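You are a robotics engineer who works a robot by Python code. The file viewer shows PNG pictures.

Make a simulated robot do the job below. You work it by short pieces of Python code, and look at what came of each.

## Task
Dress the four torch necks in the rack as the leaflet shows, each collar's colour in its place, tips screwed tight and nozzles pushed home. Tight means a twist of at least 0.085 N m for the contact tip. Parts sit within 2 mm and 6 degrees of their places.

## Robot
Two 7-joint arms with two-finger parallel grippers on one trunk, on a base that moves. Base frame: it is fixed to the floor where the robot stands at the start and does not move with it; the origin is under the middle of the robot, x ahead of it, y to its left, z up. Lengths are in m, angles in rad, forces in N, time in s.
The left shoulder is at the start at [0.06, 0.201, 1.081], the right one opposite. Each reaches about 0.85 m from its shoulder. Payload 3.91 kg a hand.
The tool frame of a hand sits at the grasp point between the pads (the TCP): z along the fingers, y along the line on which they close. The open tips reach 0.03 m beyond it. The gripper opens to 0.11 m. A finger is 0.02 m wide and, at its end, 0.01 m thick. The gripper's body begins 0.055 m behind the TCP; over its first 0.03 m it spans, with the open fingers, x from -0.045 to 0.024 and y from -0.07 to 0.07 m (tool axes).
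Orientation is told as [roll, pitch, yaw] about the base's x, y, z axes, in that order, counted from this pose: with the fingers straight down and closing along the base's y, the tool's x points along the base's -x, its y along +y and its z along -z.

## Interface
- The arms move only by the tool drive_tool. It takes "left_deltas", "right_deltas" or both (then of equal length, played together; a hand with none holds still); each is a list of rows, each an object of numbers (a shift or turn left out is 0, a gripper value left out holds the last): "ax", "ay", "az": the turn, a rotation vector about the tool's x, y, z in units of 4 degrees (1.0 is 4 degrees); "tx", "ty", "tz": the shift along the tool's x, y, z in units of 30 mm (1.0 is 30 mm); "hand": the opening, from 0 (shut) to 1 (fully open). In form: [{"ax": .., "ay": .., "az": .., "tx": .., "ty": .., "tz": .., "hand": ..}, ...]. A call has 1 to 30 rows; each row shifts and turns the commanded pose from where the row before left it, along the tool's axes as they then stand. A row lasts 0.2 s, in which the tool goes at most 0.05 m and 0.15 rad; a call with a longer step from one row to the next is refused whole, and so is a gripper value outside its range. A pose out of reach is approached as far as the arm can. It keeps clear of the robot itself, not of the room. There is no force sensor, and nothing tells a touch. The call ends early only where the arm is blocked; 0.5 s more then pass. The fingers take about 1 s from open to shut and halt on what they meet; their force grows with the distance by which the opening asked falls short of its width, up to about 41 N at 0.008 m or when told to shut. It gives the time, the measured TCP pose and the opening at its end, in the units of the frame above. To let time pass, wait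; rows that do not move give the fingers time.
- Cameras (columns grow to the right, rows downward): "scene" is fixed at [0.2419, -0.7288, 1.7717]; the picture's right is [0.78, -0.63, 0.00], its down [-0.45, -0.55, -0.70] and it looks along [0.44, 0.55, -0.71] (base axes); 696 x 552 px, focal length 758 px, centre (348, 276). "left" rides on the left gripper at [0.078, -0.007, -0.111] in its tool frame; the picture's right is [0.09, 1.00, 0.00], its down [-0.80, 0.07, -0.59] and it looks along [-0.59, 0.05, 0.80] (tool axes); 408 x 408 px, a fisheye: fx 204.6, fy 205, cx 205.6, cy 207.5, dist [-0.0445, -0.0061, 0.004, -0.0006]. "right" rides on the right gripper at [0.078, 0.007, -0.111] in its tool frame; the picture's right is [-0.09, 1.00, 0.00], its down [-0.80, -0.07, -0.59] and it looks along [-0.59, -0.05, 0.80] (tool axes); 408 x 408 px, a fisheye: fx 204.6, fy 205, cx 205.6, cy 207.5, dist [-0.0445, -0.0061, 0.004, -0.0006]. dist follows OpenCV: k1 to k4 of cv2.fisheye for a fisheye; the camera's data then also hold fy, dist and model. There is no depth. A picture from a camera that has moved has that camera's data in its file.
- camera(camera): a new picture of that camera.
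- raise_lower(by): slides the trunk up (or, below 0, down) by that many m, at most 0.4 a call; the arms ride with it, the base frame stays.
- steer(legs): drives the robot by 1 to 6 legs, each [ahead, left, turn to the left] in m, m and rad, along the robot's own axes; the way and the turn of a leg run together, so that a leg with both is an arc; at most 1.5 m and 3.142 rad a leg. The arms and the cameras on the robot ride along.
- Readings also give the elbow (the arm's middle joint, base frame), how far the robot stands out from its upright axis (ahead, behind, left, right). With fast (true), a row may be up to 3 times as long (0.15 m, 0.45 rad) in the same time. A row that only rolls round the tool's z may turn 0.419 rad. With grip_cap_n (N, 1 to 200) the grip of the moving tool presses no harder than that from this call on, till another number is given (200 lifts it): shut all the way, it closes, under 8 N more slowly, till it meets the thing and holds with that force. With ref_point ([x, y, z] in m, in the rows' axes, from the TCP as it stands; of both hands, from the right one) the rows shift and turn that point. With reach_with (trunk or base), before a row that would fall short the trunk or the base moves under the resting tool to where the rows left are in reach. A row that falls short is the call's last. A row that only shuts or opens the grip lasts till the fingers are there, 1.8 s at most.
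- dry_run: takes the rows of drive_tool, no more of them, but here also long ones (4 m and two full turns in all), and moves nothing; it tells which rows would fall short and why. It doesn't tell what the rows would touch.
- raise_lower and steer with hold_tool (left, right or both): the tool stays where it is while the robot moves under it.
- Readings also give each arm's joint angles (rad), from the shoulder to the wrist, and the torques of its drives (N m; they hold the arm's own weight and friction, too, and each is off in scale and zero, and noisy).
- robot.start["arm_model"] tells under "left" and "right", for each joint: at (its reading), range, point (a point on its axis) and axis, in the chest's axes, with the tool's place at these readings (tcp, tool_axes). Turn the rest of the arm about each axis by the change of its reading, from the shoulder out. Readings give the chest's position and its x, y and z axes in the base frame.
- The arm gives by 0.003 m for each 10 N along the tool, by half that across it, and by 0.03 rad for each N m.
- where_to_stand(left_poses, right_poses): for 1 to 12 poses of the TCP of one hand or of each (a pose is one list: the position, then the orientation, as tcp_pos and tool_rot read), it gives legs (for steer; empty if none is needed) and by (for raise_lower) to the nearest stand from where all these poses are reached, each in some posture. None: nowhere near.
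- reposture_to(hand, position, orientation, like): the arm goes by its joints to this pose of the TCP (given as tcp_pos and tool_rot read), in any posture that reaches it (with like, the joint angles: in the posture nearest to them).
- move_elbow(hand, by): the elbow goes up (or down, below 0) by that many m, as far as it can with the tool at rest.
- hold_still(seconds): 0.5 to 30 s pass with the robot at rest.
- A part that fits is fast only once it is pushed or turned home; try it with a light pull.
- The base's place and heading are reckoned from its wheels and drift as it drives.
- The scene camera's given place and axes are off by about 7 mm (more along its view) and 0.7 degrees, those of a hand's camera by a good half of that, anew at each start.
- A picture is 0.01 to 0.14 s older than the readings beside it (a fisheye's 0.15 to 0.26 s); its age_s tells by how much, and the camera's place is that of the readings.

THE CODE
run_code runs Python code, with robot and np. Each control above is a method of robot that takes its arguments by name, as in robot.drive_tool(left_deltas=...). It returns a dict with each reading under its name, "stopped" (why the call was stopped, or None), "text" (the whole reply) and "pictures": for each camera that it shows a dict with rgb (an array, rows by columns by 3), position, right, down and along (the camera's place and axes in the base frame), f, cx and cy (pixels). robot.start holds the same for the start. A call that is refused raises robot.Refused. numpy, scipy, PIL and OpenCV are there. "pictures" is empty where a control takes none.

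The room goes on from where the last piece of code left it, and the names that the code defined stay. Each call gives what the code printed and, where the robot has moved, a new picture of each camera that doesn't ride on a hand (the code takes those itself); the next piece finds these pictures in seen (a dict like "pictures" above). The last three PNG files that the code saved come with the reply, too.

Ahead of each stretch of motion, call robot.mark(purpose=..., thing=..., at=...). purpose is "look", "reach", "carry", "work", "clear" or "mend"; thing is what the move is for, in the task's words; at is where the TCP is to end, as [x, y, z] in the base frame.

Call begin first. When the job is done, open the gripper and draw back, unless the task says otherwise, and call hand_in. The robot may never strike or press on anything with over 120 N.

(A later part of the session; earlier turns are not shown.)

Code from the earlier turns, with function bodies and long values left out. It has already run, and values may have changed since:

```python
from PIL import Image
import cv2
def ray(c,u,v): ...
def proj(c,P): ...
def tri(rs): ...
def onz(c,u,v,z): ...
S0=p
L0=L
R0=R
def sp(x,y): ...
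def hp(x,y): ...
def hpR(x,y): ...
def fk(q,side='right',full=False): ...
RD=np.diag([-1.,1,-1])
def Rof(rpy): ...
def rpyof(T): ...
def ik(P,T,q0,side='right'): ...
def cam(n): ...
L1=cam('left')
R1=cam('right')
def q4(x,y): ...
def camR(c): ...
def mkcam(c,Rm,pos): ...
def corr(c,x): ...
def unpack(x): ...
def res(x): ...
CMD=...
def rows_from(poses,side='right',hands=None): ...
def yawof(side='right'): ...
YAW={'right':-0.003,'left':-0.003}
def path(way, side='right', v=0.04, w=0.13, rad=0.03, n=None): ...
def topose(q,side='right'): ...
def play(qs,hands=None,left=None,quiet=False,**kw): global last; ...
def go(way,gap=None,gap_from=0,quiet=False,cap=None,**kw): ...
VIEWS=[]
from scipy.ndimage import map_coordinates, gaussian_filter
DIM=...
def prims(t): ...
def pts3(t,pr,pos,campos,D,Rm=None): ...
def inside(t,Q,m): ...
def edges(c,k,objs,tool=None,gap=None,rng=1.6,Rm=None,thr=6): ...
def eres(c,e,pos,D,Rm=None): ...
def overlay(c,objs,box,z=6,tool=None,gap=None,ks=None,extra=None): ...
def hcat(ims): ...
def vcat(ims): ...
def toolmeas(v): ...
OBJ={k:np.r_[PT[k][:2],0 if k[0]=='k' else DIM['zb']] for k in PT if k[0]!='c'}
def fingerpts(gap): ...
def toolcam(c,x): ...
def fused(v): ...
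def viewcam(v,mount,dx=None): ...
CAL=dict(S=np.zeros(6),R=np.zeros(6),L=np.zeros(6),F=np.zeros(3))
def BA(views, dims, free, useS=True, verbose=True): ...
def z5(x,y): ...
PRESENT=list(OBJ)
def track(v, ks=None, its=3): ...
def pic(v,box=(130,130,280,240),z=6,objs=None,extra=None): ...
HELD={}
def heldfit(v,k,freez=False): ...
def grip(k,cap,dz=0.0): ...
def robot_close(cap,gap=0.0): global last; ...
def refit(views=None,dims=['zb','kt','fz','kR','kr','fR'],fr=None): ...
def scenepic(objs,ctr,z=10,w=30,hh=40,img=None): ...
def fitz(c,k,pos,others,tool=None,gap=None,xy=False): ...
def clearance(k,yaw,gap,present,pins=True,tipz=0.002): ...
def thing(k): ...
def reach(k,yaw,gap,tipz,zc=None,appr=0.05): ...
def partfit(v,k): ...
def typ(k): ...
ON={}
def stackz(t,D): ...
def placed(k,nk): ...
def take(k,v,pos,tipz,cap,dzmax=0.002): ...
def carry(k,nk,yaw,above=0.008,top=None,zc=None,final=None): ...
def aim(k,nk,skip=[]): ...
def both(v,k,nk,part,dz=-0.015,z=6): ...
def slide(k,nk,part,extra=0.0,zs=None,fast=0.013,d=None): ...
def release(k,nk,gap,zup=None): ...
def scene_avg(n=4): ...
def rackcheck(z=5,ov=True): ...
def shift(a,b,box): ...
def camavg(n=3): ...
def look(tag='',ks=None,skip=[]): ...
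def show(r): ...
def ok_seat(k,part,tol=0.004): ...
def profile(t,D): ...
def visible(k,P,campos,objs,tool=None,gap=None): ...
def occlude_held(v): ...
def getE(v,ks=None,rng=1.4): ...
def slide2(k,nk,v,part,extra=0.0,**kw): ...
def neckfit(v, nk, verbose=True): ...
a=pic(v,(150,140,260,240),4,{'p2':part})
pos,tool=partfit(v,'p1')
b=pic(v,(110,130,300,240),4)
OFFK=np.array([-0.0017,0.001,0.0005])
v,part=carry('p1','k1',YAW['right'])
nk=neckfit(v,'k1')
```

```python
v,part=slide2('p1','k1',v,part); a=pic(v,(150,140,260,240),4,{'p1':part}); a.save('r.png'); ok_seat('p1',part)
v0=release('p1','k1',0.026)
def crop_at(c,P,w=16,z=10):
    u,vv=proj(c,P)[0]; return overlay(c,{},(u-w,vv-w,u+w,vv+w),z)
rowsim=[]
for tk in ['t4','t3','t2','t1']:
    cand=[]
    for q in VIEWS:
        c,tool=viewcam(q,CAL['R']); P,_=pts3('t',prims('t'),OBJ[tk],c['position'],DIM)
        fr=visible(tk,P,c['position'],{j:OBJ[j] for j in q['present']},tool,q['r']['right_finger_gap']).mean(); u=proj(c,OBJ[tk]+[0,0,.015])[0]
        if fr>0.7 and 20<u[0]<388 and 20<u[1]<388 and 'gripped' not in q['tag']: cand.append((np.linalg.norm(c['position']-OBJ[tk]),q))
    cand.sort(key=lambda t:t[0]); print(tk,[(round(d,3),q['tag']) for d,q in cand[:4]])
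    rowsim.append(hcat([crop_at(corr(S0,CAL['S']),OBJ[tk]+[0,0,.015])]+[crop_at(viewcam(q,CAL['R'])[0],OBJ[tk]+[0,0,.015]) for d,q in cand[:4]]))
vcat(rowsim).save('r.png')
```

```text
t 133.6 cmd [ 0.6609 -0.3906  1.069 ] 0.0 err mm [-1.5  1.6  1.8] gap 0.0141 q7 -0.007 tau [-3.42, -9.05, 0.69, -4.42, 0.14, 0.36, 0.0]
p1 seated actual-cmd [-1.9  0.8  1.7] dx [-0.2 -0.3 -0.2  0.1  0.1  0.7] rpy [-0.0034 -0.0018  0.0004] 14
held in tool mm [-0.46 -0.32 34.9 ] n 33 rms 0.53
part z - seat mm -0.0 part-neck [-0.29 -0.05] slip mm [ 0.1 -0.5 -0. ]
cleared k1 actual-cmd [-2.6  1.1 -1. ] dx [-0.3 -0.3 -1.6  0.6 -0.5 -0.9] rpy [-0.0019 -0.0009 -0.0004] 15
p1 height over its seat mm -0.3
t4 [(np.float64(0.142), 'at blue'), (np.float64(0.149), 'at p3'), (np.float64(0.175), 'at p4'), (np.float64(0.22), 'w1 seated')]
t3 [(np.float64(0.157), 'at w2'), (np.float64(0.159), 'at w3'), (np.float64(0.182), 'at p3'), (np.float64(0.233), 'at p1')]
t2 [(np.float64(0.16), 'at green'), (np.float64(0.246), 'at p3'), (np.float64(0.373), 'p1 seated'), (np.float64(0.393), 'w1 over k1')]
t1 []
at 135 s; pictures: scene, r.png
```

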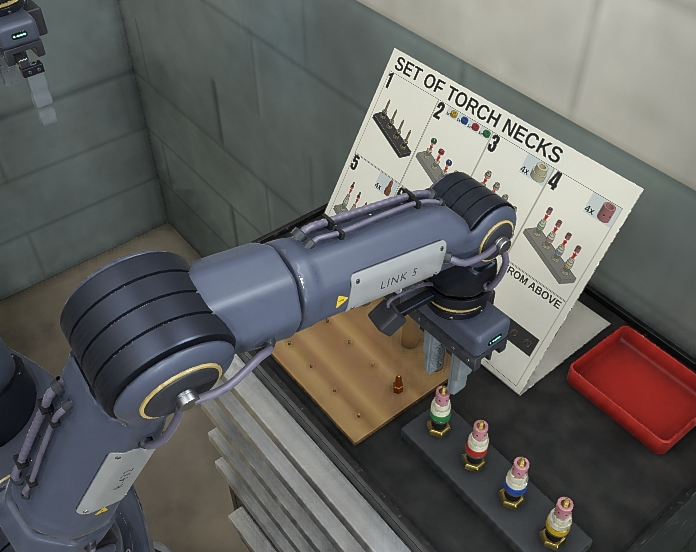

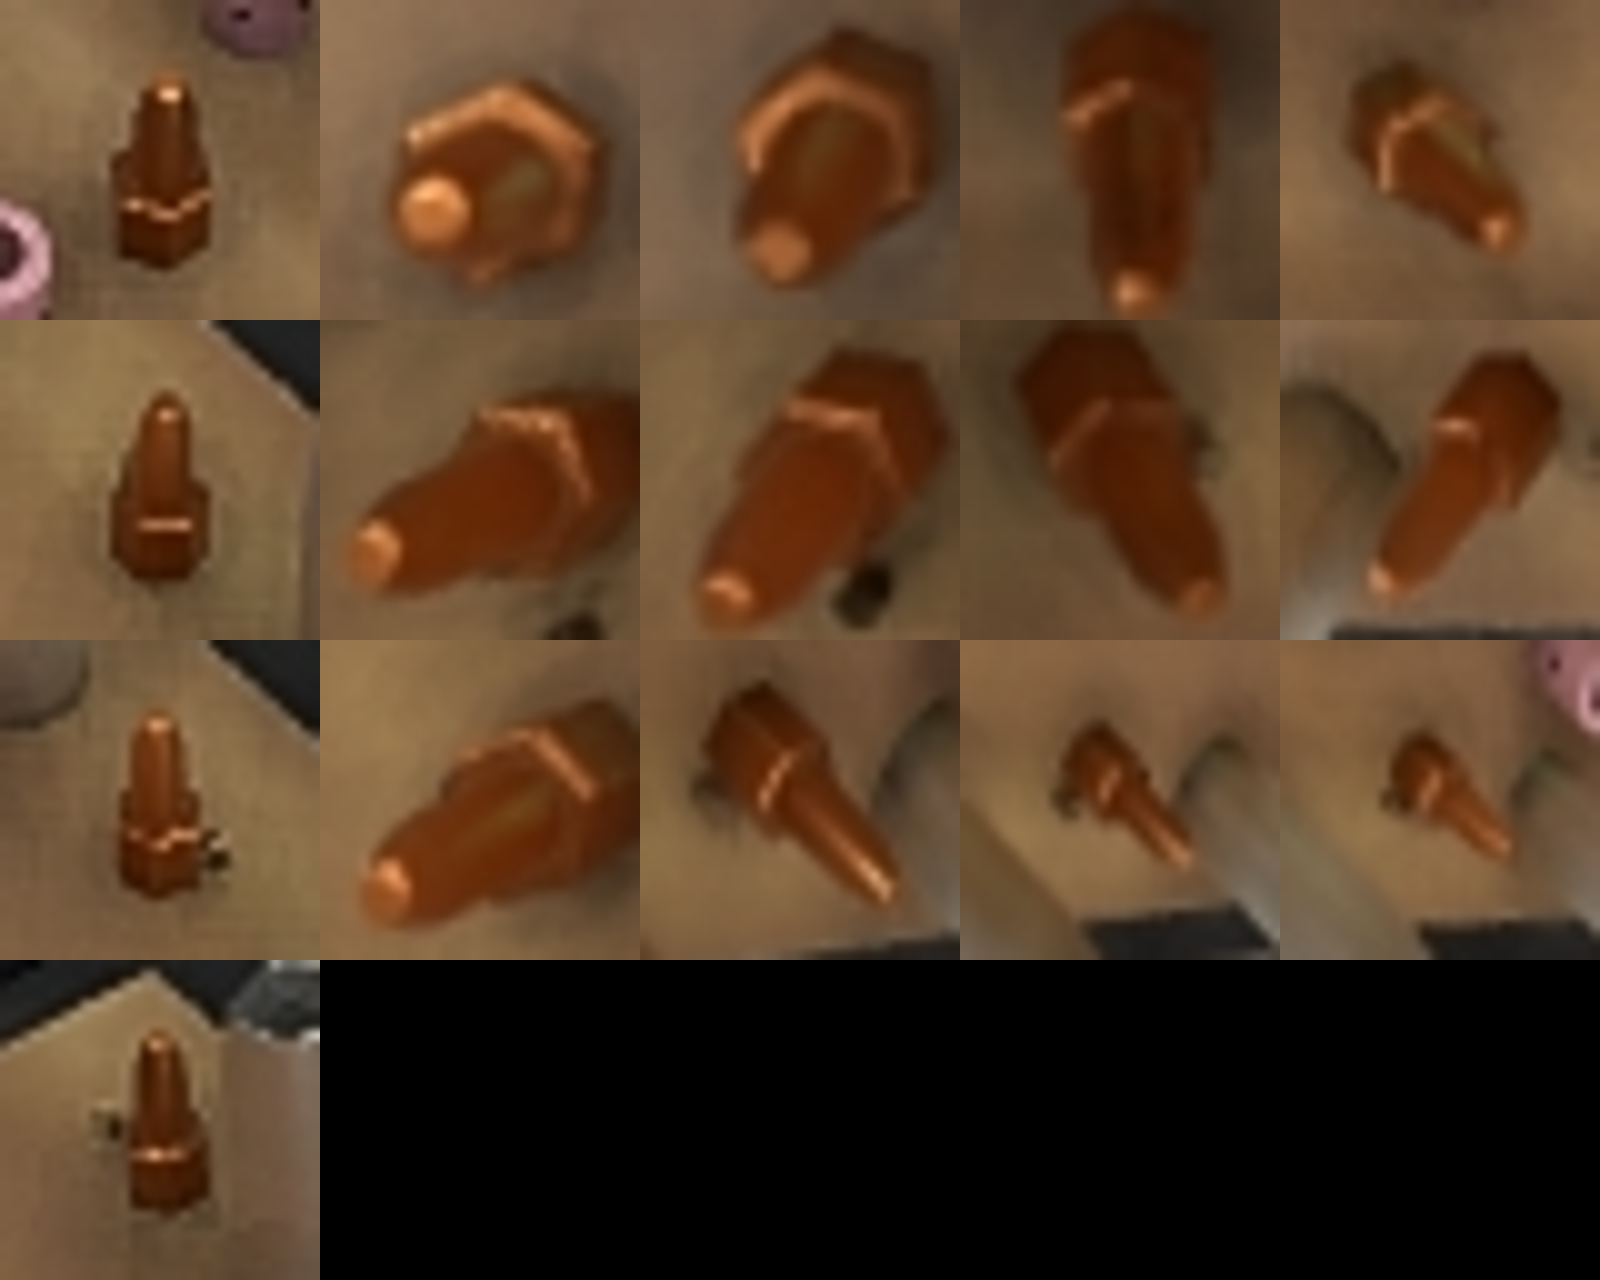

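```python
TD=dict(af=0.011,hh=0.010,r0=0.0042,r1=0.003,H=0.030,rt=0.002)
def copper(rgb):
    f=rgb.astype(float); R_,G_,B_=f[...,0],f[...,1],f[...,2]
    return R_-1.0*G_-0.5*B_
def tipmask(c,pos,ang,box,D=None,Rm=None,ss=8,blur=0.65):
    D=TD if D is None else D; Rm=np.eye(3) if Rm is None else Rm
    a=ang+np.radians(30+60*np.arange(6)); Rc=D['af']/2/np.cos(np.pi/6)*0.98   # flats face ang + n*60 deg
    hexp=np.array([[Rc*np.cos(t),Rc*np.sin(t),z] for t in a for z in (0,D['hh'])])
    th=np.linspace(0,2*np.pi,24,endpoint=False)
    cone=np.array([[r*np.cos(t),r*np.sin(t),z] for t in th for r,z in ((D['r0'],D['hh']),(D['r1'],D['H']-0.003),(D['rt'],D['H']))])
    m=np.zeros(((box[3]-box[1])*ss,(box[2]-box[0])*ss),np.uint8)
    for Q in (hexp,cone):
        uv=((proj(c,Q@Rm.T+pos)+.5-box[:2])*ss-.5); h=cv2.convexHull(uv.astype(np.float32))
        m2=np.zeros_like(m); cv2.fillConvexPoly(m2,np.round(h*64).astype(np.int32),255,cv2.LINE_AA,6); m=np.maximum(m,m2)
    m=m.reshape(box[3]-box[1],ss,box[2]-box[0],ss).mean((1,3))/255
    return gaussian_filter(m,blur)
def tipbox(c,pos,Rm=None):
    Rm=np.eye(3) if Rm is None else Rm
    uv=proj(c,np.array([[x,y,z] for x in(-.008,.008) for y in(-.008,.008) for z in(0,.031)])@Rm.T+pos)
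    return np.r_[np.floor(uv.min(0))-2,np.ceil(uv.max(0))+3].astype(int)
def tipsig(c,box,m0):
    s_=copper(c['rgb'][box[1]:box[3],box[0]:box[2]]); fg=np.median(s_[m0>0.95]); ring=(m0<0.02)
    bg=np.percentile(s_[ring],50); bg=max(bg,-0.35*fg)
    return np.clip((s_-bg)/(fg-bg),0,1)
def tipres(c,box,sig,pos,ang,D=None,Rm=None): return (tipmask(c,pos,ang,box,D,Rm)-sig).ravel()
def gn(f,x0,h,its=6):
    x=np.array(x0,float); h=np.array(h,float)
    for it in range(its):
        r=f(x); J=np.stack([(f(x+np.eye(len(x))[i]*h)-f(x-np.eye(len(x))[i]*h))/2 for i in range(len(x))],1)
        x=x-h*np.clip(np.linalg.solve(J.T@J+1e-3*np.eye(len(x)),J.T@r),-5,5)
    return x,np.sum(f(x)**2)
def vw(tag): return [q for q in VIEWS if q['tag']==tag][-1]
TV={'t4':['at blue','at p3','at p4','cleared k1'],'t3':['at w2','at w3','at p3','at p1'],'t2':['at green','at p3'],'t1':[]}
TC={k:[corr(S0,CAL['S'])]+[viewcam(vw(t),CAL['R'])[0] for t in ts] for k,ts in TV.items()}
TC['t1'].append(corr(L1,CAL['L'])); TC['t2'].append(corr(L1,CAL['L']))
TANG={}; DATA={}
for k in TC:
    OBJ[k][2]=DIM['zb']; DATA[k]=[]
    for c in TC[k]:
        b=tipbox(c,OBJ[k]); DATA[k].append((c,b,tipsig(c,b,tipmask(c,OBJ[k],0,b))))
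def fit_tip(k):
    best=None
    for a0 in np.radians([0,20,40]):
        f=lambda x: np.concatenate([tipres(c,b,s_,np.r_[x[:2],DIM['zb']],x[2]) for c,b,s_ in DATA[k]])
        x,e=gn(f,np.r_[OBJ[k][:2],a0],[2e-4,2e-4,0.05],5)
        if best is None or e<best[1]: best=(x,e)
    OBJ[k][:2]=best[0][:2]; TANG[k]=best[0][2]%(np.pi/3); print(k,OBJ[k].round(4),'flat dir deg',np.degrees(TANG[k]).round(1),round(best[1],1))
for k in ['t4','t3']: fit_tip(k)
keys=['af','hh','r0','r1','H']
x,e=gn(lambda x: np.concatenate([tipres(c,b,s_,OBJ[k],TANG[k],{**TD,**dict(zip(keys,x))}) for k in ['t4','t3'] for c,b,s_ in DATA[k]]),[TD[q] for q in keys],[2e-4]*5)
TD.update(zip(keys,x)); print({q:round(TD[q]*1e3,2) for q in TD})
for k in TC: fit_tip(k)
def tipover(c,pos,ang,Rm=None,z=10,w=18):
    from PIL import ImageDraw
    Rm=np.eye(3) if Rm is None else Rm
    u,vv=proj(c,pos+Rm@[0,0,.015])[0]; box=np.round([u-w,vv-w,u+w,vv+w]).astype(int); im=overlay(c,{},box,z); d=ImageDraw.Draw(im)
    a=ang+np.radians(30+60*np.arange(7)); Rc=TD['af']/2/np.cos(np.pi/6); th=np.linspace(0,6.283,20)
    for Q in ([[Rc*np.cos(t),Rc*np.sin(t),TD['hh']] for t in a],[[Rc*np.cos(t),Rc*np.sin(t),0] for t in a],[[TD['rt']*np.cos(t),TD['rt']*np.sin(t),TD['H']] for t in th]):
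        d.line([tuple(q) for q in (proj(c,np.array(Q)@Rm.T+pos)+.5-box[:2])*z],fill=(0,255,255))
    return im
vcat([hcat([tipover(c,OBJ[k],TANG[k],z=7) for c,_,_ in DATA[k]]) for k in DATA]).save('r.png')
```

```text
t4 [ 0.6658 -0.3101  0.967 ] flat dir deg 31.9 84.2
t3 [ 0.7253 -0.2222  0.967 ] flat dir deg 52.9 70.0
{'af': np.float64(11.72), 'hh': np.float64(11.57), 'r0': np.float64(4.96), 'r1': np.float64(3.25), 'H': np.float64(30.45), 'rt': 2.0}
t4 [ 0.6657 -0.31    0.967 ] flat dir deg 30.4 49.9
t3 [ 0.7253 -0.2223  0.967 ] flat dir deg 53.7 44.4
t2 [ 0.7255 -0.1058  0.967 ] flat dir deg 13.6 31.5
t1 [ 0.7335 -0.0256  0.967 ] flat dir deg 26.8 11.3
at 135 s; pictures: r.png
```

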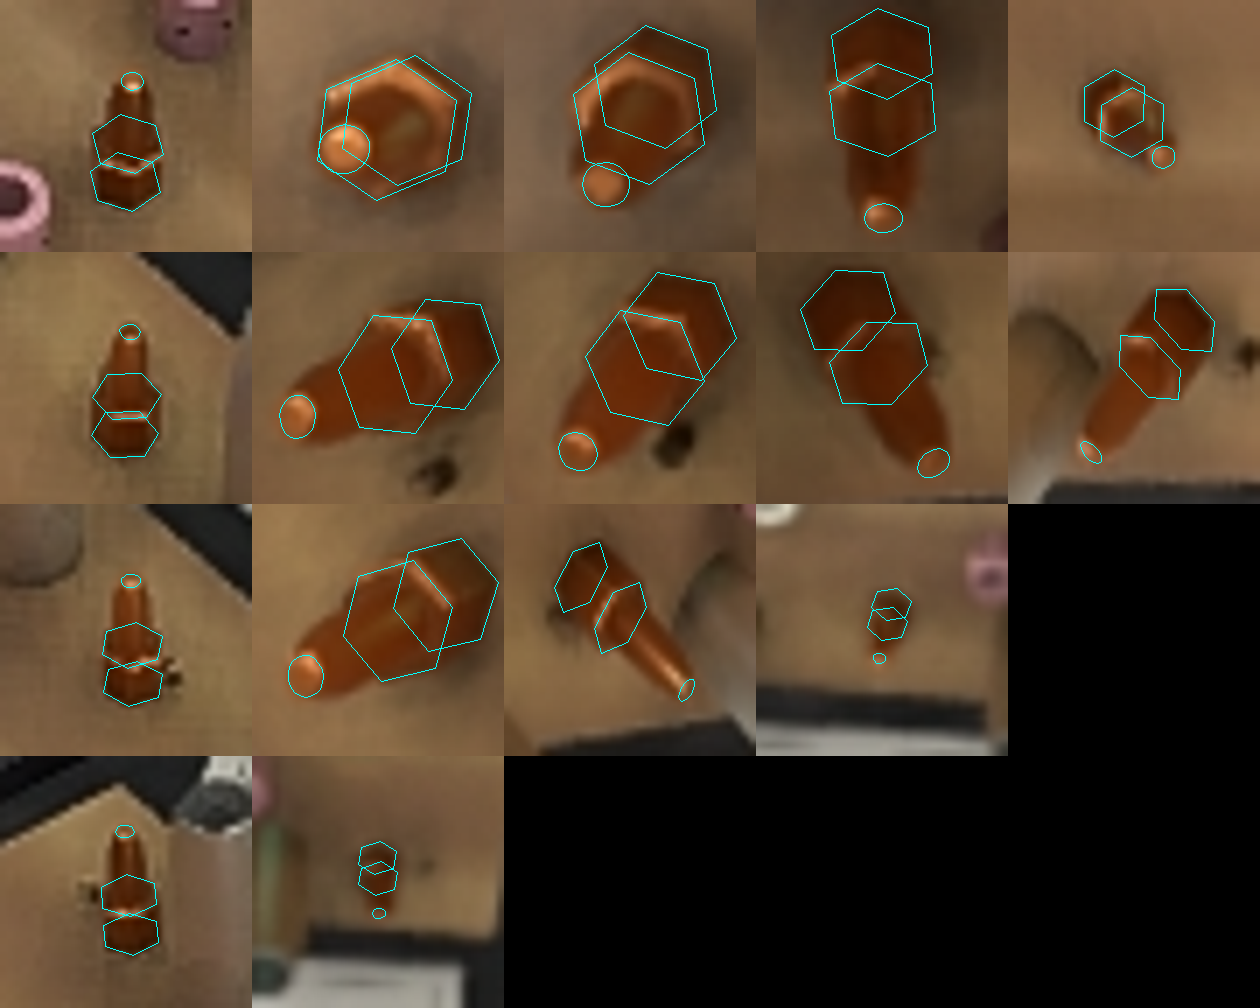

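```python
DIM.update(tR=0.006,th=0.011,tH=0.0305,tr0=0.0047,tr=0.003)
def tipfit(v,pos,ang,Rm=None,fitang=True,fitz_=False,basis=None):
    c,tool=viewcam(v,CAL['R']); B=np.eye(3) if basis is None else basis; pos=pos.copy()
    for it in range(2):
        b=tipbox(c,pos,Rm); sg=tipsig(c,b,tipmask(c,pos,ang,b,Rm=Rm))
        def un(x): return pos+B@np.r_[x[:2],x[-1] if fitz_ else 0],(x[2] if fitang else ang)
        x0=[0,0]+([ang] if fitang else [])+([0] if fitz_ else []); h=[2e-4,2e-4]+([0.05] if fitang else [])+([4e-4] if fitz_ else [])
        x,e=gn(lambda x: tipres(c,b,sg,*un(x),Rm=Rm),x0,h,4); pos,ang=un(x)
    return pos,ang,e
def tip_at(v,k):
    pos,ang,e=tipfit(v,OBJ[k],TANG[k]); c,tool=viewcam(v,CAL['R'])
    dy=(ang+np.pi/6-YAW['right']+np.pi/6)%(np.pi/3)-np.pi/6
    print(k,'seen-map',((pos-OBJ[k])*1e3).round(2),'in tool',(tool[1].T@(pos-tool[0])*1e3).round(2),'flats off deg',np.degrees(dy).round(1),'err',round(e,1))
    return pos,ang,dy
OFFG=np.array([-0.002,0.0016,0.0012])
v=reach('t4',np.radians(0.4),0.024,0.003)
pos,ang,dy=tip_at(v,'t4')
hcat([tipover(viewcam(v,CAL['R'])[0],pos,ang,z=8,w=32),rackcheck(3,False)]).save('r.png')
```

```text
t 136.9 cmd [ 0.6677 -0.3116  0.9988] 0.007 err mm [-3.   0.9 -0.4] gap 0.0245 q7 0.194 tau [-4.58, -13.37, 0.8, -5.2, 0.02, -0.02, 0.02]
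at t4 actual-cmd [-1.9  1.   1.9] dx [ 0.9 -0.2  1.8 -1.   0.3 -0.3] rpy [-0.0046  0.0051  0.0081] 11
t4 seen-map [-0.59 -0.67  0.  ] in tool [ 0.52  0.14 33.66] flats off deg -2.6 err 9.5
{'yellow@': np.float64(-0.3), 'blue@': np.float64(-3.7), 'green@': np.float64(-3.2), 'red@': np.float64(-3.0), 'w4@': np.float64(0.3), 'w1@': np.float64(1.3), 'w3@': np.float64(0.0), 'w2@': np.float64(1.0), 'p4@': np.float64(0.2), 'p3@': np.float64(0.1), 'p2@': np.float64(-0.4), 'p1@': np.float64(-0.3)}
at 137 s; pictures: scene, r.png
```

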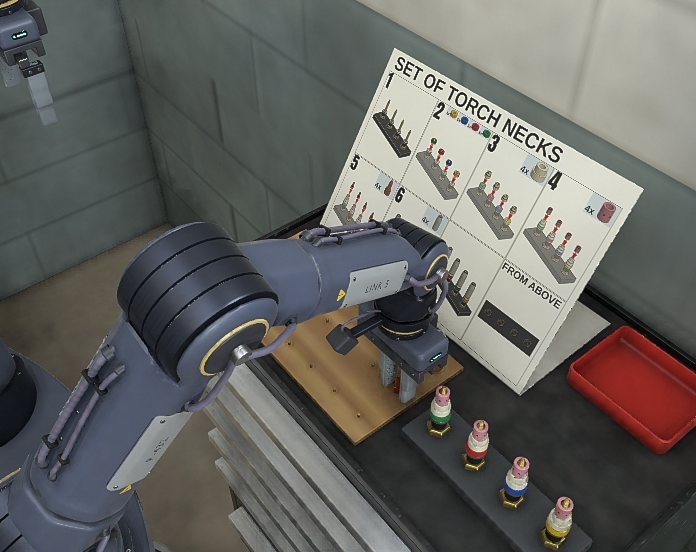

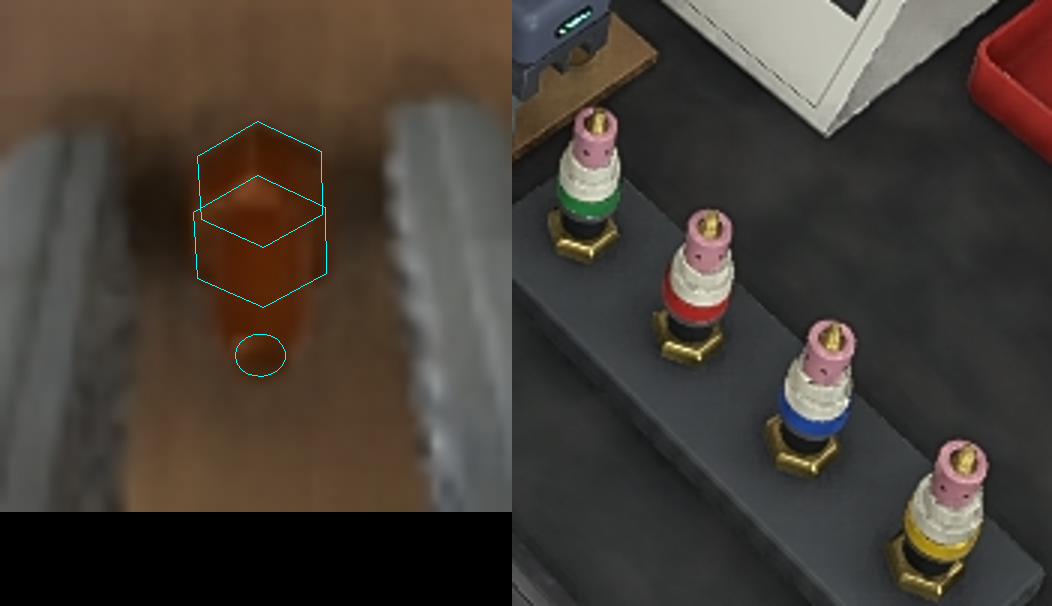

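```python
def tipheld(v,fitz_=False):
    c,(P,T)=viewcam(v,CAL['R']); Rm=T@RD   # part frame upright, x as the base's at yaw 0
    pos,ang,e=tipfit(v,P+T@HELD['p'],np.pi/6,Rm=Rm,fitang=True,fitz_=fitz_,basis=T); h=T.T@(pos-P)
    print('tip in tool mm',(h*1e3).round(2),'flats off',np.degrees(ang-np.pi/6).round(1),'err',round(e,1)); return h,Rm,ang
def take_tip(k,v,pos,dy,tipz,cap):
    c,tool=viewcam(v,CAL['R']); d=np.r_[pos[:2],DIM['zb']+0.03+tipz]-tool[0]; d[2]=np.clip(d[2],-.002,.002)
    q=np.r_[CMD['right'][0]+d,YAW['right']+dy]
    play([q,q],[None,0.0],grip_cap_n=cap)
    v=look('gripped '+k,skip=[k]); c,(P,T)=viewcam(v,CAL['R'])
    HELD.update(p=T.T@(pos-P),R=RD,k=k); HELD['p'],Rm,a=tipheld(v); PRESENT.remove(k); return v
v=take_tip('t4',v,pos,dy*0.5,0.003,16)
c,(P,T)=viewcam(v,CAL['R']); tipover(c,P+T@HELD['p'],np.pi/6,T@RD,z=8,w=32).save('r.png')
# shelf upright: vertical line, from two views
def plan_ray(c,u,v_): o,d=ray(c,u,v_); return o[:2],d[:2]/np.linalg.norm(d[:2])
o1,d1=plan_ray(R1,*q4(150,715)); o2,d2=plan_ray(R0,*hpR(900,405)); o3,d3=plan_ray(L0,*hp(60,315))
for (oa,da),(ob,db) in [((o1,d1),(o2,d2)),((o1,d1),(o3,d3))]:
    t=np.linalg.solve(np.c_[da,-db],ob-oa); print('upright at',(oa+t[0]*da).round(3))
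print('foot',onz(R1,*q4(487,455),0.0).round(3))
```

```text
t 138.6 cmd [ 0.6671 -0.3117  0.9981] -0.016 err mm [-2.7  0.6 -0. ] gap 0.0131 q7 0.211 tau [-5.1, -12.69, 1.02, -5.15, 0.07, 0.08, 0.07]
gripped t4 actual-cmd [-2.3  1.4 -0.1] dx [ 0.1  0.5 -0.7  0.6  0.  -0.7] rpy [-0.0009  0.0063 -0.0146] 10
tip in tool mm [-0.62  0.26 31.03] flats off 0.4 err 36.9
upright at [ 0.684 -1.221]
upright at [ 0.596 -0.897]
foot [ 0.559 -0.863  0.   ]
at 139 s; pictures: scene, r.png
```

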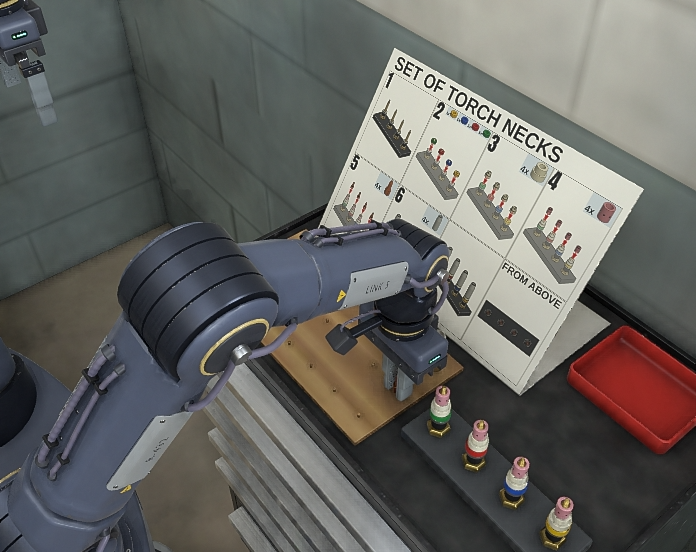

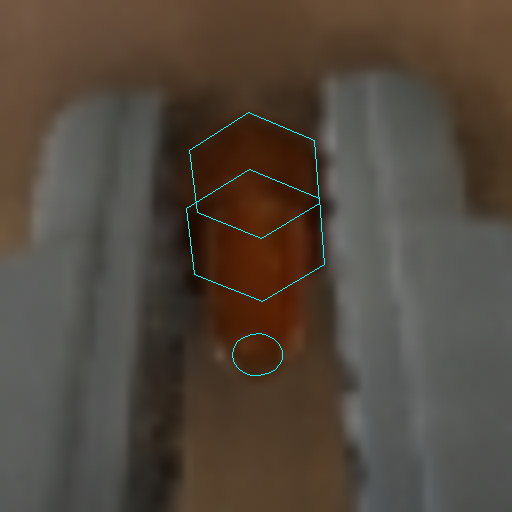

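```python
last=robot.hold_still(seconds=0.5); show(last)
v=look('gripped t4',skip=['t4']); h,Rm,a=tipheld(v)
c,(P,T)=viewcam(v,CAL['R']); u,w=proj(c,P+T@h+[0,0,.01])[0]
im=overlay(c,{},(u-24,w-24,u+24,w+24),14); im=Image.fromarray((255*(np.array(im)/255*1.8).clip(0,1)**0.8).astype(np.uint8))
hcat([im,scenepic({},OBJ['t4']+[0,0,0.015],z=12,w=24,hh=28)]).save('r.png')
```

```text
t 139.1 cmd [ 0.6671 -0.3117  0.9981] -0.016 err mm [-3.   1.7 -0. ] gap 0.0131 q7 0.206 tau [-5.29, -11.62, 0.91, -5.15, 0.08, 0.21, 0.04]
gripped t4 actual-cmd [-2.7  1.3  0.8] dx [ 0.8  0.1  0.5 -0.7  0.3  0.2] rpy [ 0.0045  0.0034 -0.0144] 10
tip in tool mm [-0.68  0.27 31.03] flats off 0.3 err 36.5
at 139 s; pictures: scene, r.png
```

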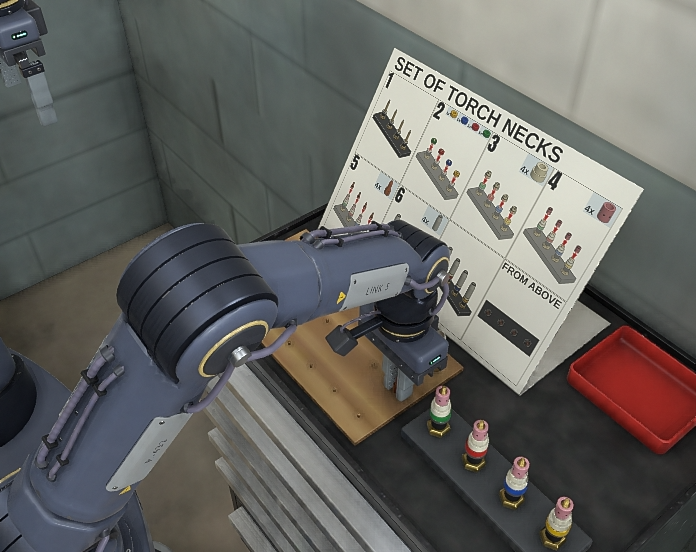

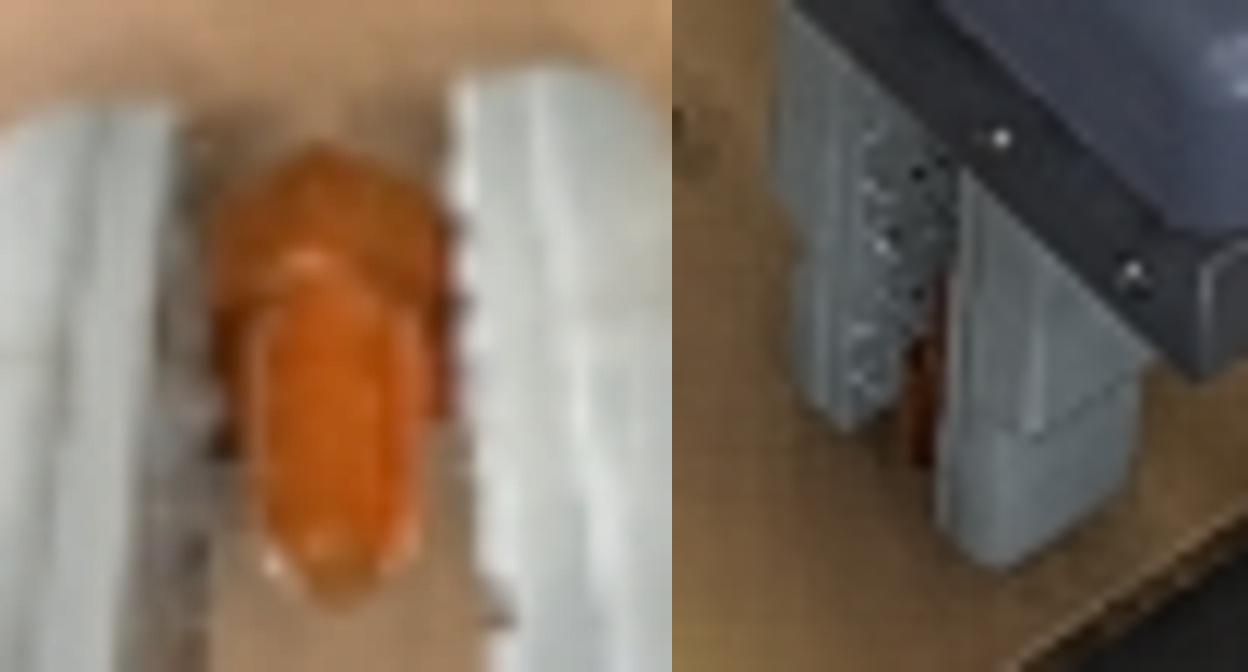

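```python
robot.mark(purpose='carry',thing='contact tip',at=[0.658,-0.5705,1.09])
P0=CMD['right'][0].copy()
go([[P0[0],P0[1],P0[2]+0.025,YAW['right']]],v=0.02)
v=look('t4 over board',skip=['t4']); h,Rm,a=tipheld(v)
c,(P,T)=viewcam(v,CAL['R']); u,w=proj(c,P+T@h+[0,0,.01])[0]
im=overlay(c,{},(u-24,w-34,u+24,w+24),10); im=Image.fromarray((255*(np.array(im)/255*1.5).clip(0,1)**0.8).astype(np.uint8))
hcat([im,scenepic({},OBJ['t4']+[0,0,0.03],z=10,w=24,hh=29)]).save('r.png')
```

```text
t 140.0 cmd [ 0.6671 -0.3117  1.0231] -0.016 err mm [-3.1  1.5  1.4] gap 0.013 q7 0.206 tau [-4.53, -11.61, 1.16, -5.66, 0.16, 0.11, -0.02]
t4 over board actual-cmd [-3.   1.3 -1.9] dx [ 0.3 -0.1 -2.4  1.3  0.5 -0.3] rpy [ 0.0031  0.0016 -0.0144] 15
tip in tool mm [-0.46  0.33 31.03] flats off 0.3 err 31.6
at 140 s; pictures: scene, r.png
```

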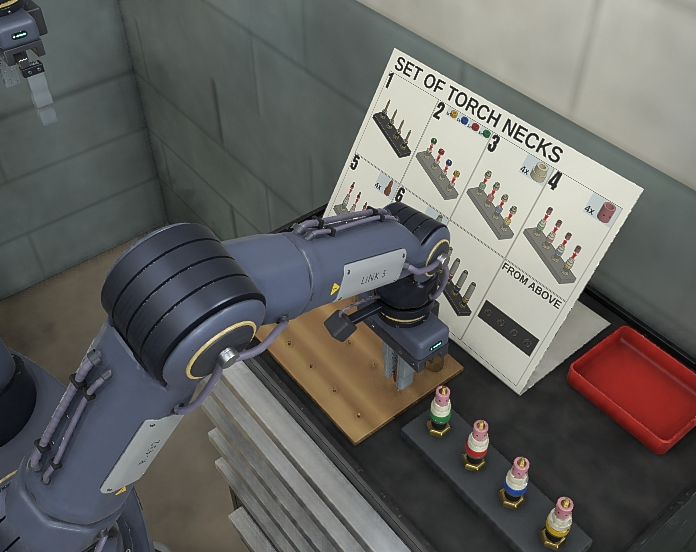

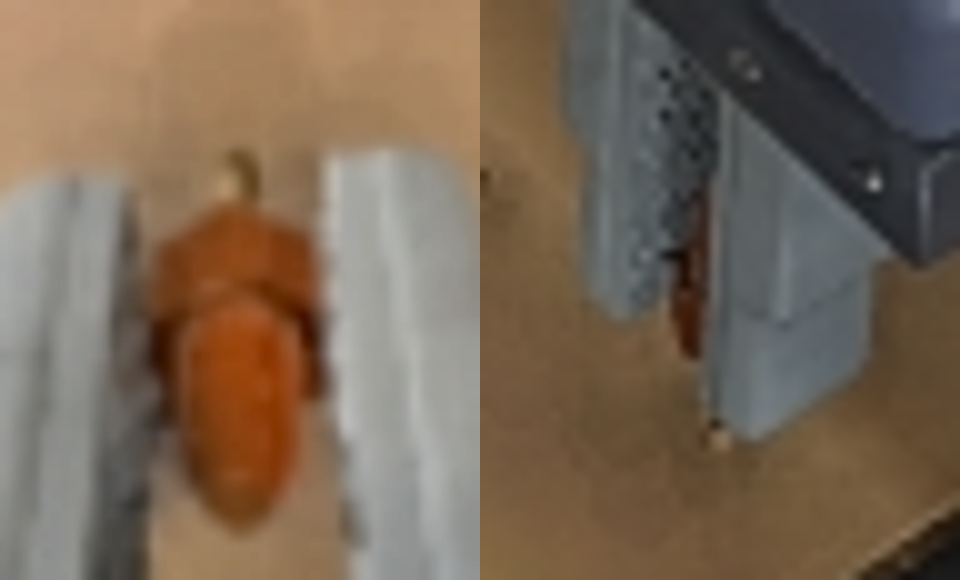

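```python
HELD['p']=h.copy()
def carry_tip(k,nk,yaw,above=0.006,zc=1.118,first=None):
    P0=CMD['right'][0].copy(); y0=YAW['right']; n=OBJ[nk]; T=Rof([0,0,yaw]); h=T@HELD['p']
    hov=np.r_[n[:2],DIM['kt']+above]-h-OFFK
    robot.mark(purpose='carry',thing=thing(k),at=(np.r_[n[:2],1.058]-h).round(4).tolist())
    fr=np.clip((-0.355-P0[1])/(hov[1]-P0[1]),0.15,0.85)
    way=[[P0[0],P0[1],1.085,y0+(0 if first is None else first)],[P0[0]+fr*(hov[0]-P0[0]),P0[1]+fr*(hov[1]-P0[1]),zc,y0+fr*(yaw-y0)],[hov[0],hov[1],zc,yaw],np.r_[hov,yaw]]
    go(way,v=0.045,w=0.145,rad=0.02)
    return aim_tip(k,nk)
def aim_tip(k,nk):
    v=look(k+' over '+nk); h,Rm,a=tipheld(v); c,(P,T)=viewcam(v,CAL['R']); part=P+T@h; n=neckfit(v,nk)
    print('tip bottom z',part[2].round(4),'tip-neck(map) mm',((part-OBJ[nk])[:2]*1e3).round(2),'tip-neck(seen)',((part-n)[:2]*1e3).round(2))
    return v,part,n
def bright(im,g=1.5): return Image.fromarray((255*(np.array(im)/255*g).clip(0,1)**0.85).astype(np.uint8))
def tippics(v,part,nk):
    c,(P,T)=viewcam(v,CAL['R']); u,w=proj(c,part)[0]; o={j:OBJ[j] for j in PRESENT if j==nk or ON.get(j)==nk}
    ax=np.array([np.r_[OBJ[nk][:2],z] for z in (1.054,1.0625)])
    a=overlay(c,o,(u-26,w-34,u+26,w+34),9,(P,T),v['r']['right_finger_gap'],extra=np.r_[ax,[part,part+[0,0,TD['H']]]])
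    Sc=corr(scene_avg(3),CAL['S']); u,w=proj(Sc,part)[0]
    b=overlay(Sc,{},(u-26,w-34,u+26,w+34),9,extra=np.r_[ax,[part,part+[0,0,TD['H']]]])
    return hcat([bright(a,1.2),bright(b,1.2)])
OFFK=np.array([-0.0016,0.0007,0.0007])
v,part,nk=carry_tip('t4','k4',2.3,first=0.3)
tippics(v,part,'k4').save('r.png')
```

```text
t 144.7 cmd [ 0.6601 -0.5713  1.0996] 2.3 err mm [-1.   2.8 -0.2] gap 0.013 q7 -2.658 tau [-4.39, -15.72, 1.21, -6.17, -0.02, 0.09, 0.04]
t4 over k4 actual-cmd [-1.3  2.   0.5] dx [-0.3  0.1  0.2 -0.1  0.3  0.3] rpy [ 0.0044 -0.003   2.299 ] 6
tip in tool mm [-0.37  0.15 31.03] flats off -0.5 err 34.0
k4 seen-map mm [ 0.05 -0.07]
tip bottom z 1.069 tip-neck(map) mm [0.32 1.36] tip-neck(seen) [0.27 1.43]
at 145 s; pictures: scene, r.png
```

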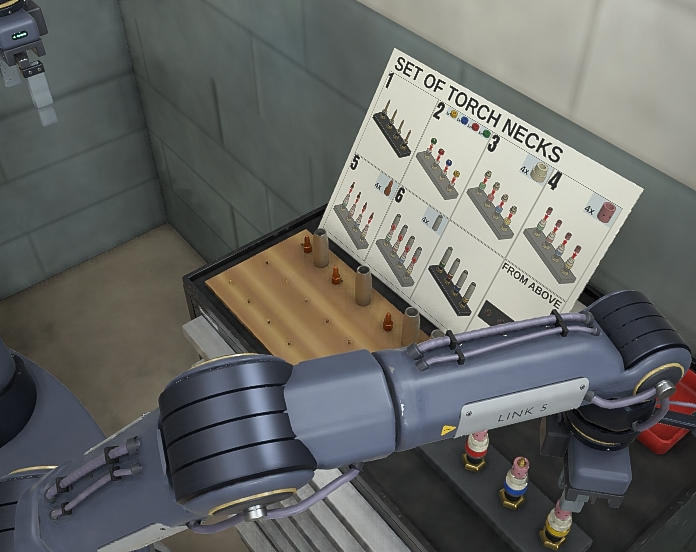

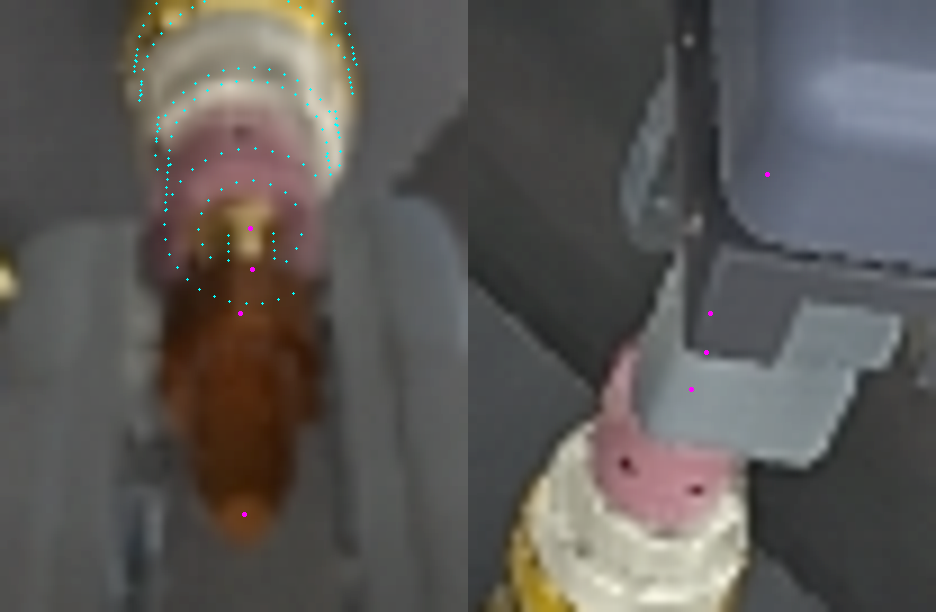

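```python
P0=CMD['right'][0].copy(); d=(0.5*(OBJ['k4']+nk)-part)[:2]
play([np.r_[P0[:2]+d,P0[2]-0.002,2.3],np.r_[P0[:2]+d,P0[2]-0.004,2.3]])
v,part,nk=aim_tip('t4','k4')
tippics(v,part,'k4').save('r.png')
```

```text
t 145.4 cmd [ 0.6598 -0.5727  1.0956] 2.3 err mm [-0.4  2.4 -0.9] gap 0.013 q7 -2.662 tau [-4.1, -15.92, 1.28, -5.72, 0.0, -0.05, 0.03]
t4 over k4 actual-cmd [-1.4  1.8 -0.2] dx [-0.4  0.   0.1  0.4  0.2  0.3] rpy [ 0.0036 -0.0038  2.2994] 6
tip in tool mm [-0.26  0.13 31.03] flats off -1.9 err 27.3
k4 seen-map mm [-0.   -0.01]
tip bottom z 1.0643 tip-neck(map) mm [ 0.   -0.35] tip-neck(seen) [ 0.01 -0.33]
at 145 s; pictures: scene, r.png
```

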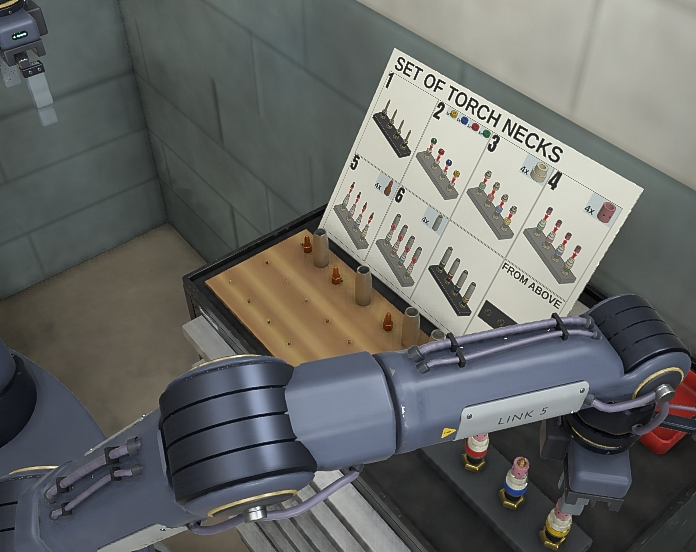

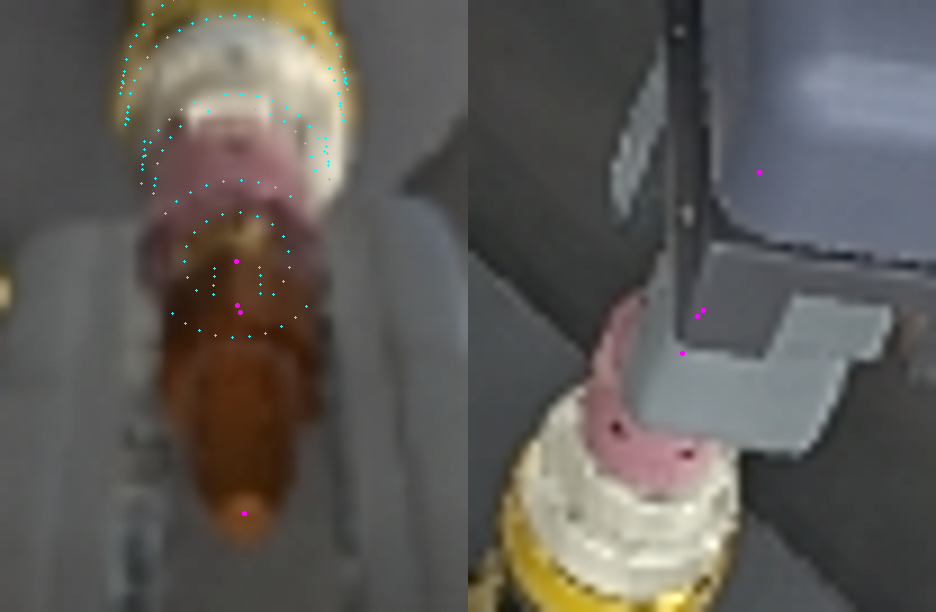

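```python
P0=CMD['right'][0].copy(); d=np.array([0,0.0003])
play([np.r_[P0[:2]+d,P0[2]-z,2.3] for z in (0.002,0.004,0.006)])
def tipstate(k,nk):
    v=look(k+' over '+nk); h,Rm,a=tipheld(v); c,(P,T)=viewcam(v,CAL['R']); part=P+T@h
    print('tool z',P[2].round(4),'tip bottom z',part[2].round(4),'tip-neck mm',((part-OBJ[nk])[:2]*1e3).round(2)); return v,part
v,part=tipstate('t4','k4')
tippics(v,part,'k4').save('r.png')
```

```text
t 146.3 cmd [ 0.6598 -0.5724  1.0896] 2.3 err mm [-2.   1.8  0.2] gap 0.013 q7 -2.66 tau [-3.47, -15.38, 0.97, -5.44, -0.05, 0.09, -0.03]
t4 over k4 actual-cmd [-1.5  2.3  0.6] dx [ 0.5  0.6 -0.1  0.5  0.2  0.2] rpy [ 0.0031 -0.0032  2.2993] 5
tip in tool mm [ 0.22  0.21 31.03] flats off -2.2 err 27.7
tool z 1.0902 tip bottom z 1.0591 tip-neck mm [0.2  0.04]
at 146 s; pictures: scene, r.png
```

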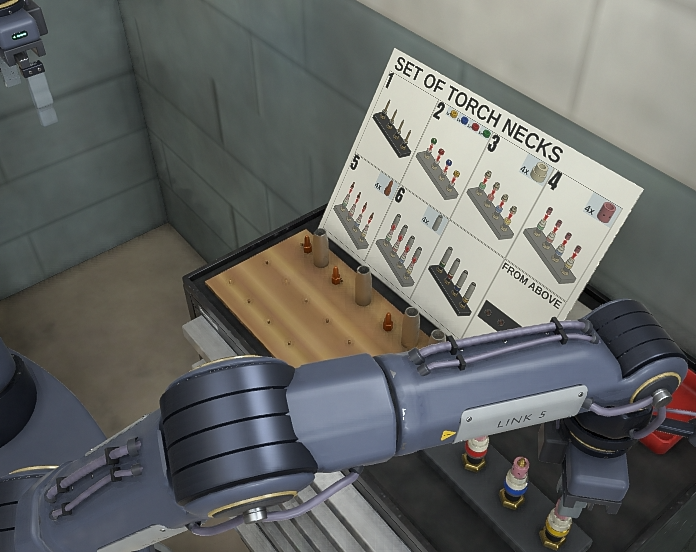

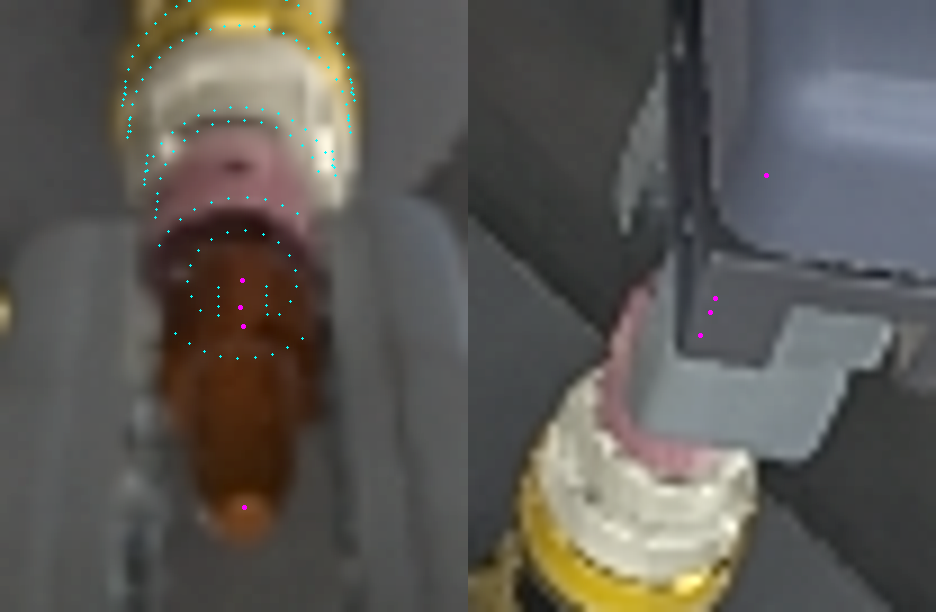

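```python
def turn(dyaw,dz=0.0,step=0.3,pre=0.0,ecc=None,quiet=False,**kw):
    # turn about the tip's axis, sinking by dz on the way
    P0=CMD['right'][0].copy(); y0=YAW['right']; e=np.r_[HELD['p'][:2],0] if ecc is None else ecc; C=P0+Rof([0,0,y0])@e
    qs=[]
    if pre: qs.append(np.r_[P0[:2],P0[2]-pre,y0])
    n=int(np.ceil(abs(dyaw)/step+0.5)); w=np.ones(n)
    if n>2: w[0]=0.7; w[-1]=0.6
    for s_ in np.cumsum(w)/w.sum():
        y=y0+s_*dyaw; qs.append(np.r_[(C-Rof([0,0,y])@e)[:2],P0[2]-pre-s_*dz,y])
    return play(qs,quiet=quiet,**kw)
robot.mark(purpose='work',thing='contact tip',at=[0.658,-0.5705,1.086])
print(robot.dry_run(right_deltas=[dict(az=4.3,tz=0.01,tx=0.003)])['text'])
HELD['p'][:2]=[-0.0003,0.0001]
try:
    turn(-2.09,dz=0.0003,pre=0.0025)
except robot.Refused as e: print('refused',e)
v,part=tipstate('t4','k4')
tippics(v,part,'k4').save('r.png')
```

```text
every row is in reach
t 148.4 cmd [ 0.6593 -0.5724  1.0868] 0.21 err mm [-0.8  1.9  0.5] gap 0.013 q7 -0.675 tau [-3.48, -13.91, -0.7, -5.49, -0.27, 0.08, 0.03]
t4 over k4 actual-cmd [-1.4  2.3  0.4] dx [ 0.2  0.5 -0.8 -0.3  0.2  0.8] rpy [0.0019 0.0009 0.2119] 15
tip in tool mm [-1.500e-01  3.000e-02  3.103e+01] flats off -2.1 err 23.8
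tool z 1.0871 tip bottom z 1.0561 tip-neck mm [-0.03  0.47]
at 148 s; pictures: scene, r.png
```

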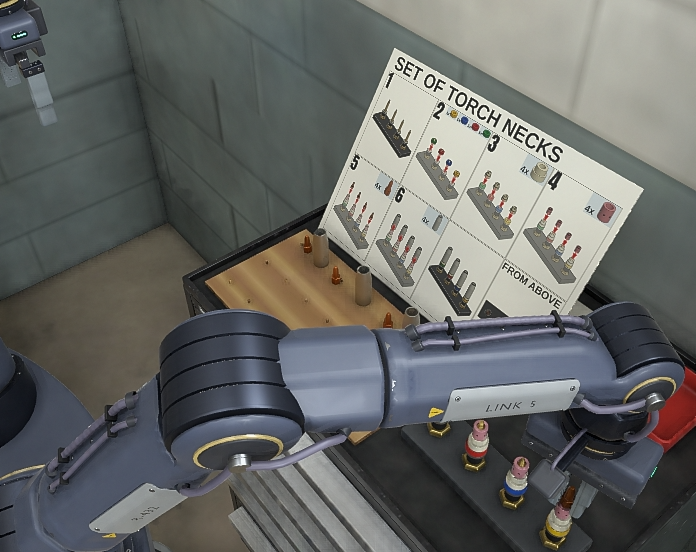

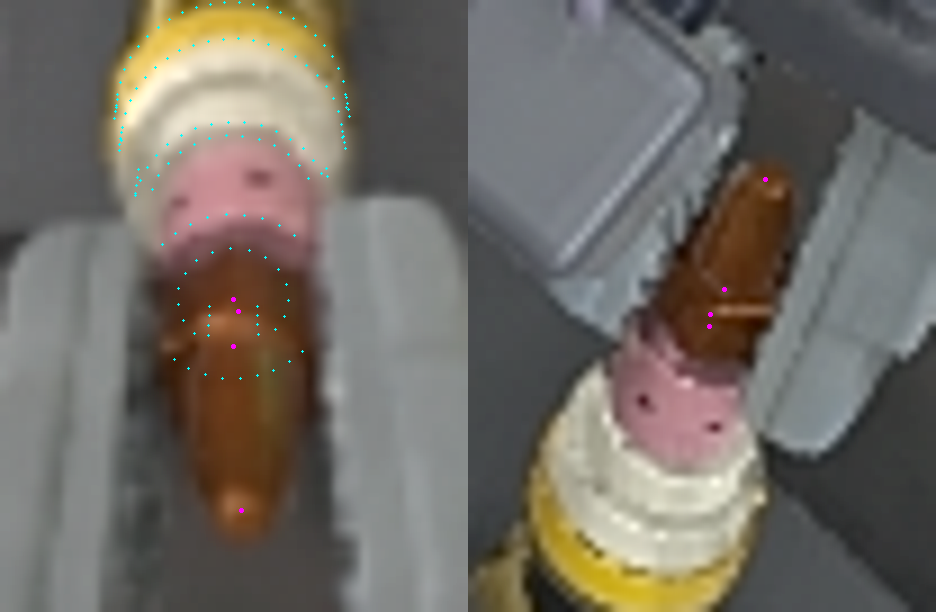

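```python
CMD0=CMD['right'][0].copy()
turn(-1.57,dz=0.001)
v,part=tipstate('t4','k4'); a=tippics(v,part,'k4')
a.save('r.png')
```

```text
t 149.9 cmd [ 0.6594 -0.572   1.0858] -1.36 err mm [-0.6  1.9  1.2] gap 0.013 q7 0.812 tau [-3.4, -12.32, -1.48, -4.71, -0.24, 0.29, 0.03]
t4 over k4 actual-cmd [-1.1  2.4  1.3] dx [ 0.   0.6 -0.1 -0.1 -0.3  0.7] rpy [ 3.0000e-04 -1.0000e-04 -1.3637e+00] 9
tip in tool mm [2.000e-02 3.200e-01 3.103e+01] flats off -0.6 err 34.5
tool z 1.087 tip bottom z 1.056 tip-neck mm [0.62 1.01]
at 150 s; pictures: scene, r.png
```

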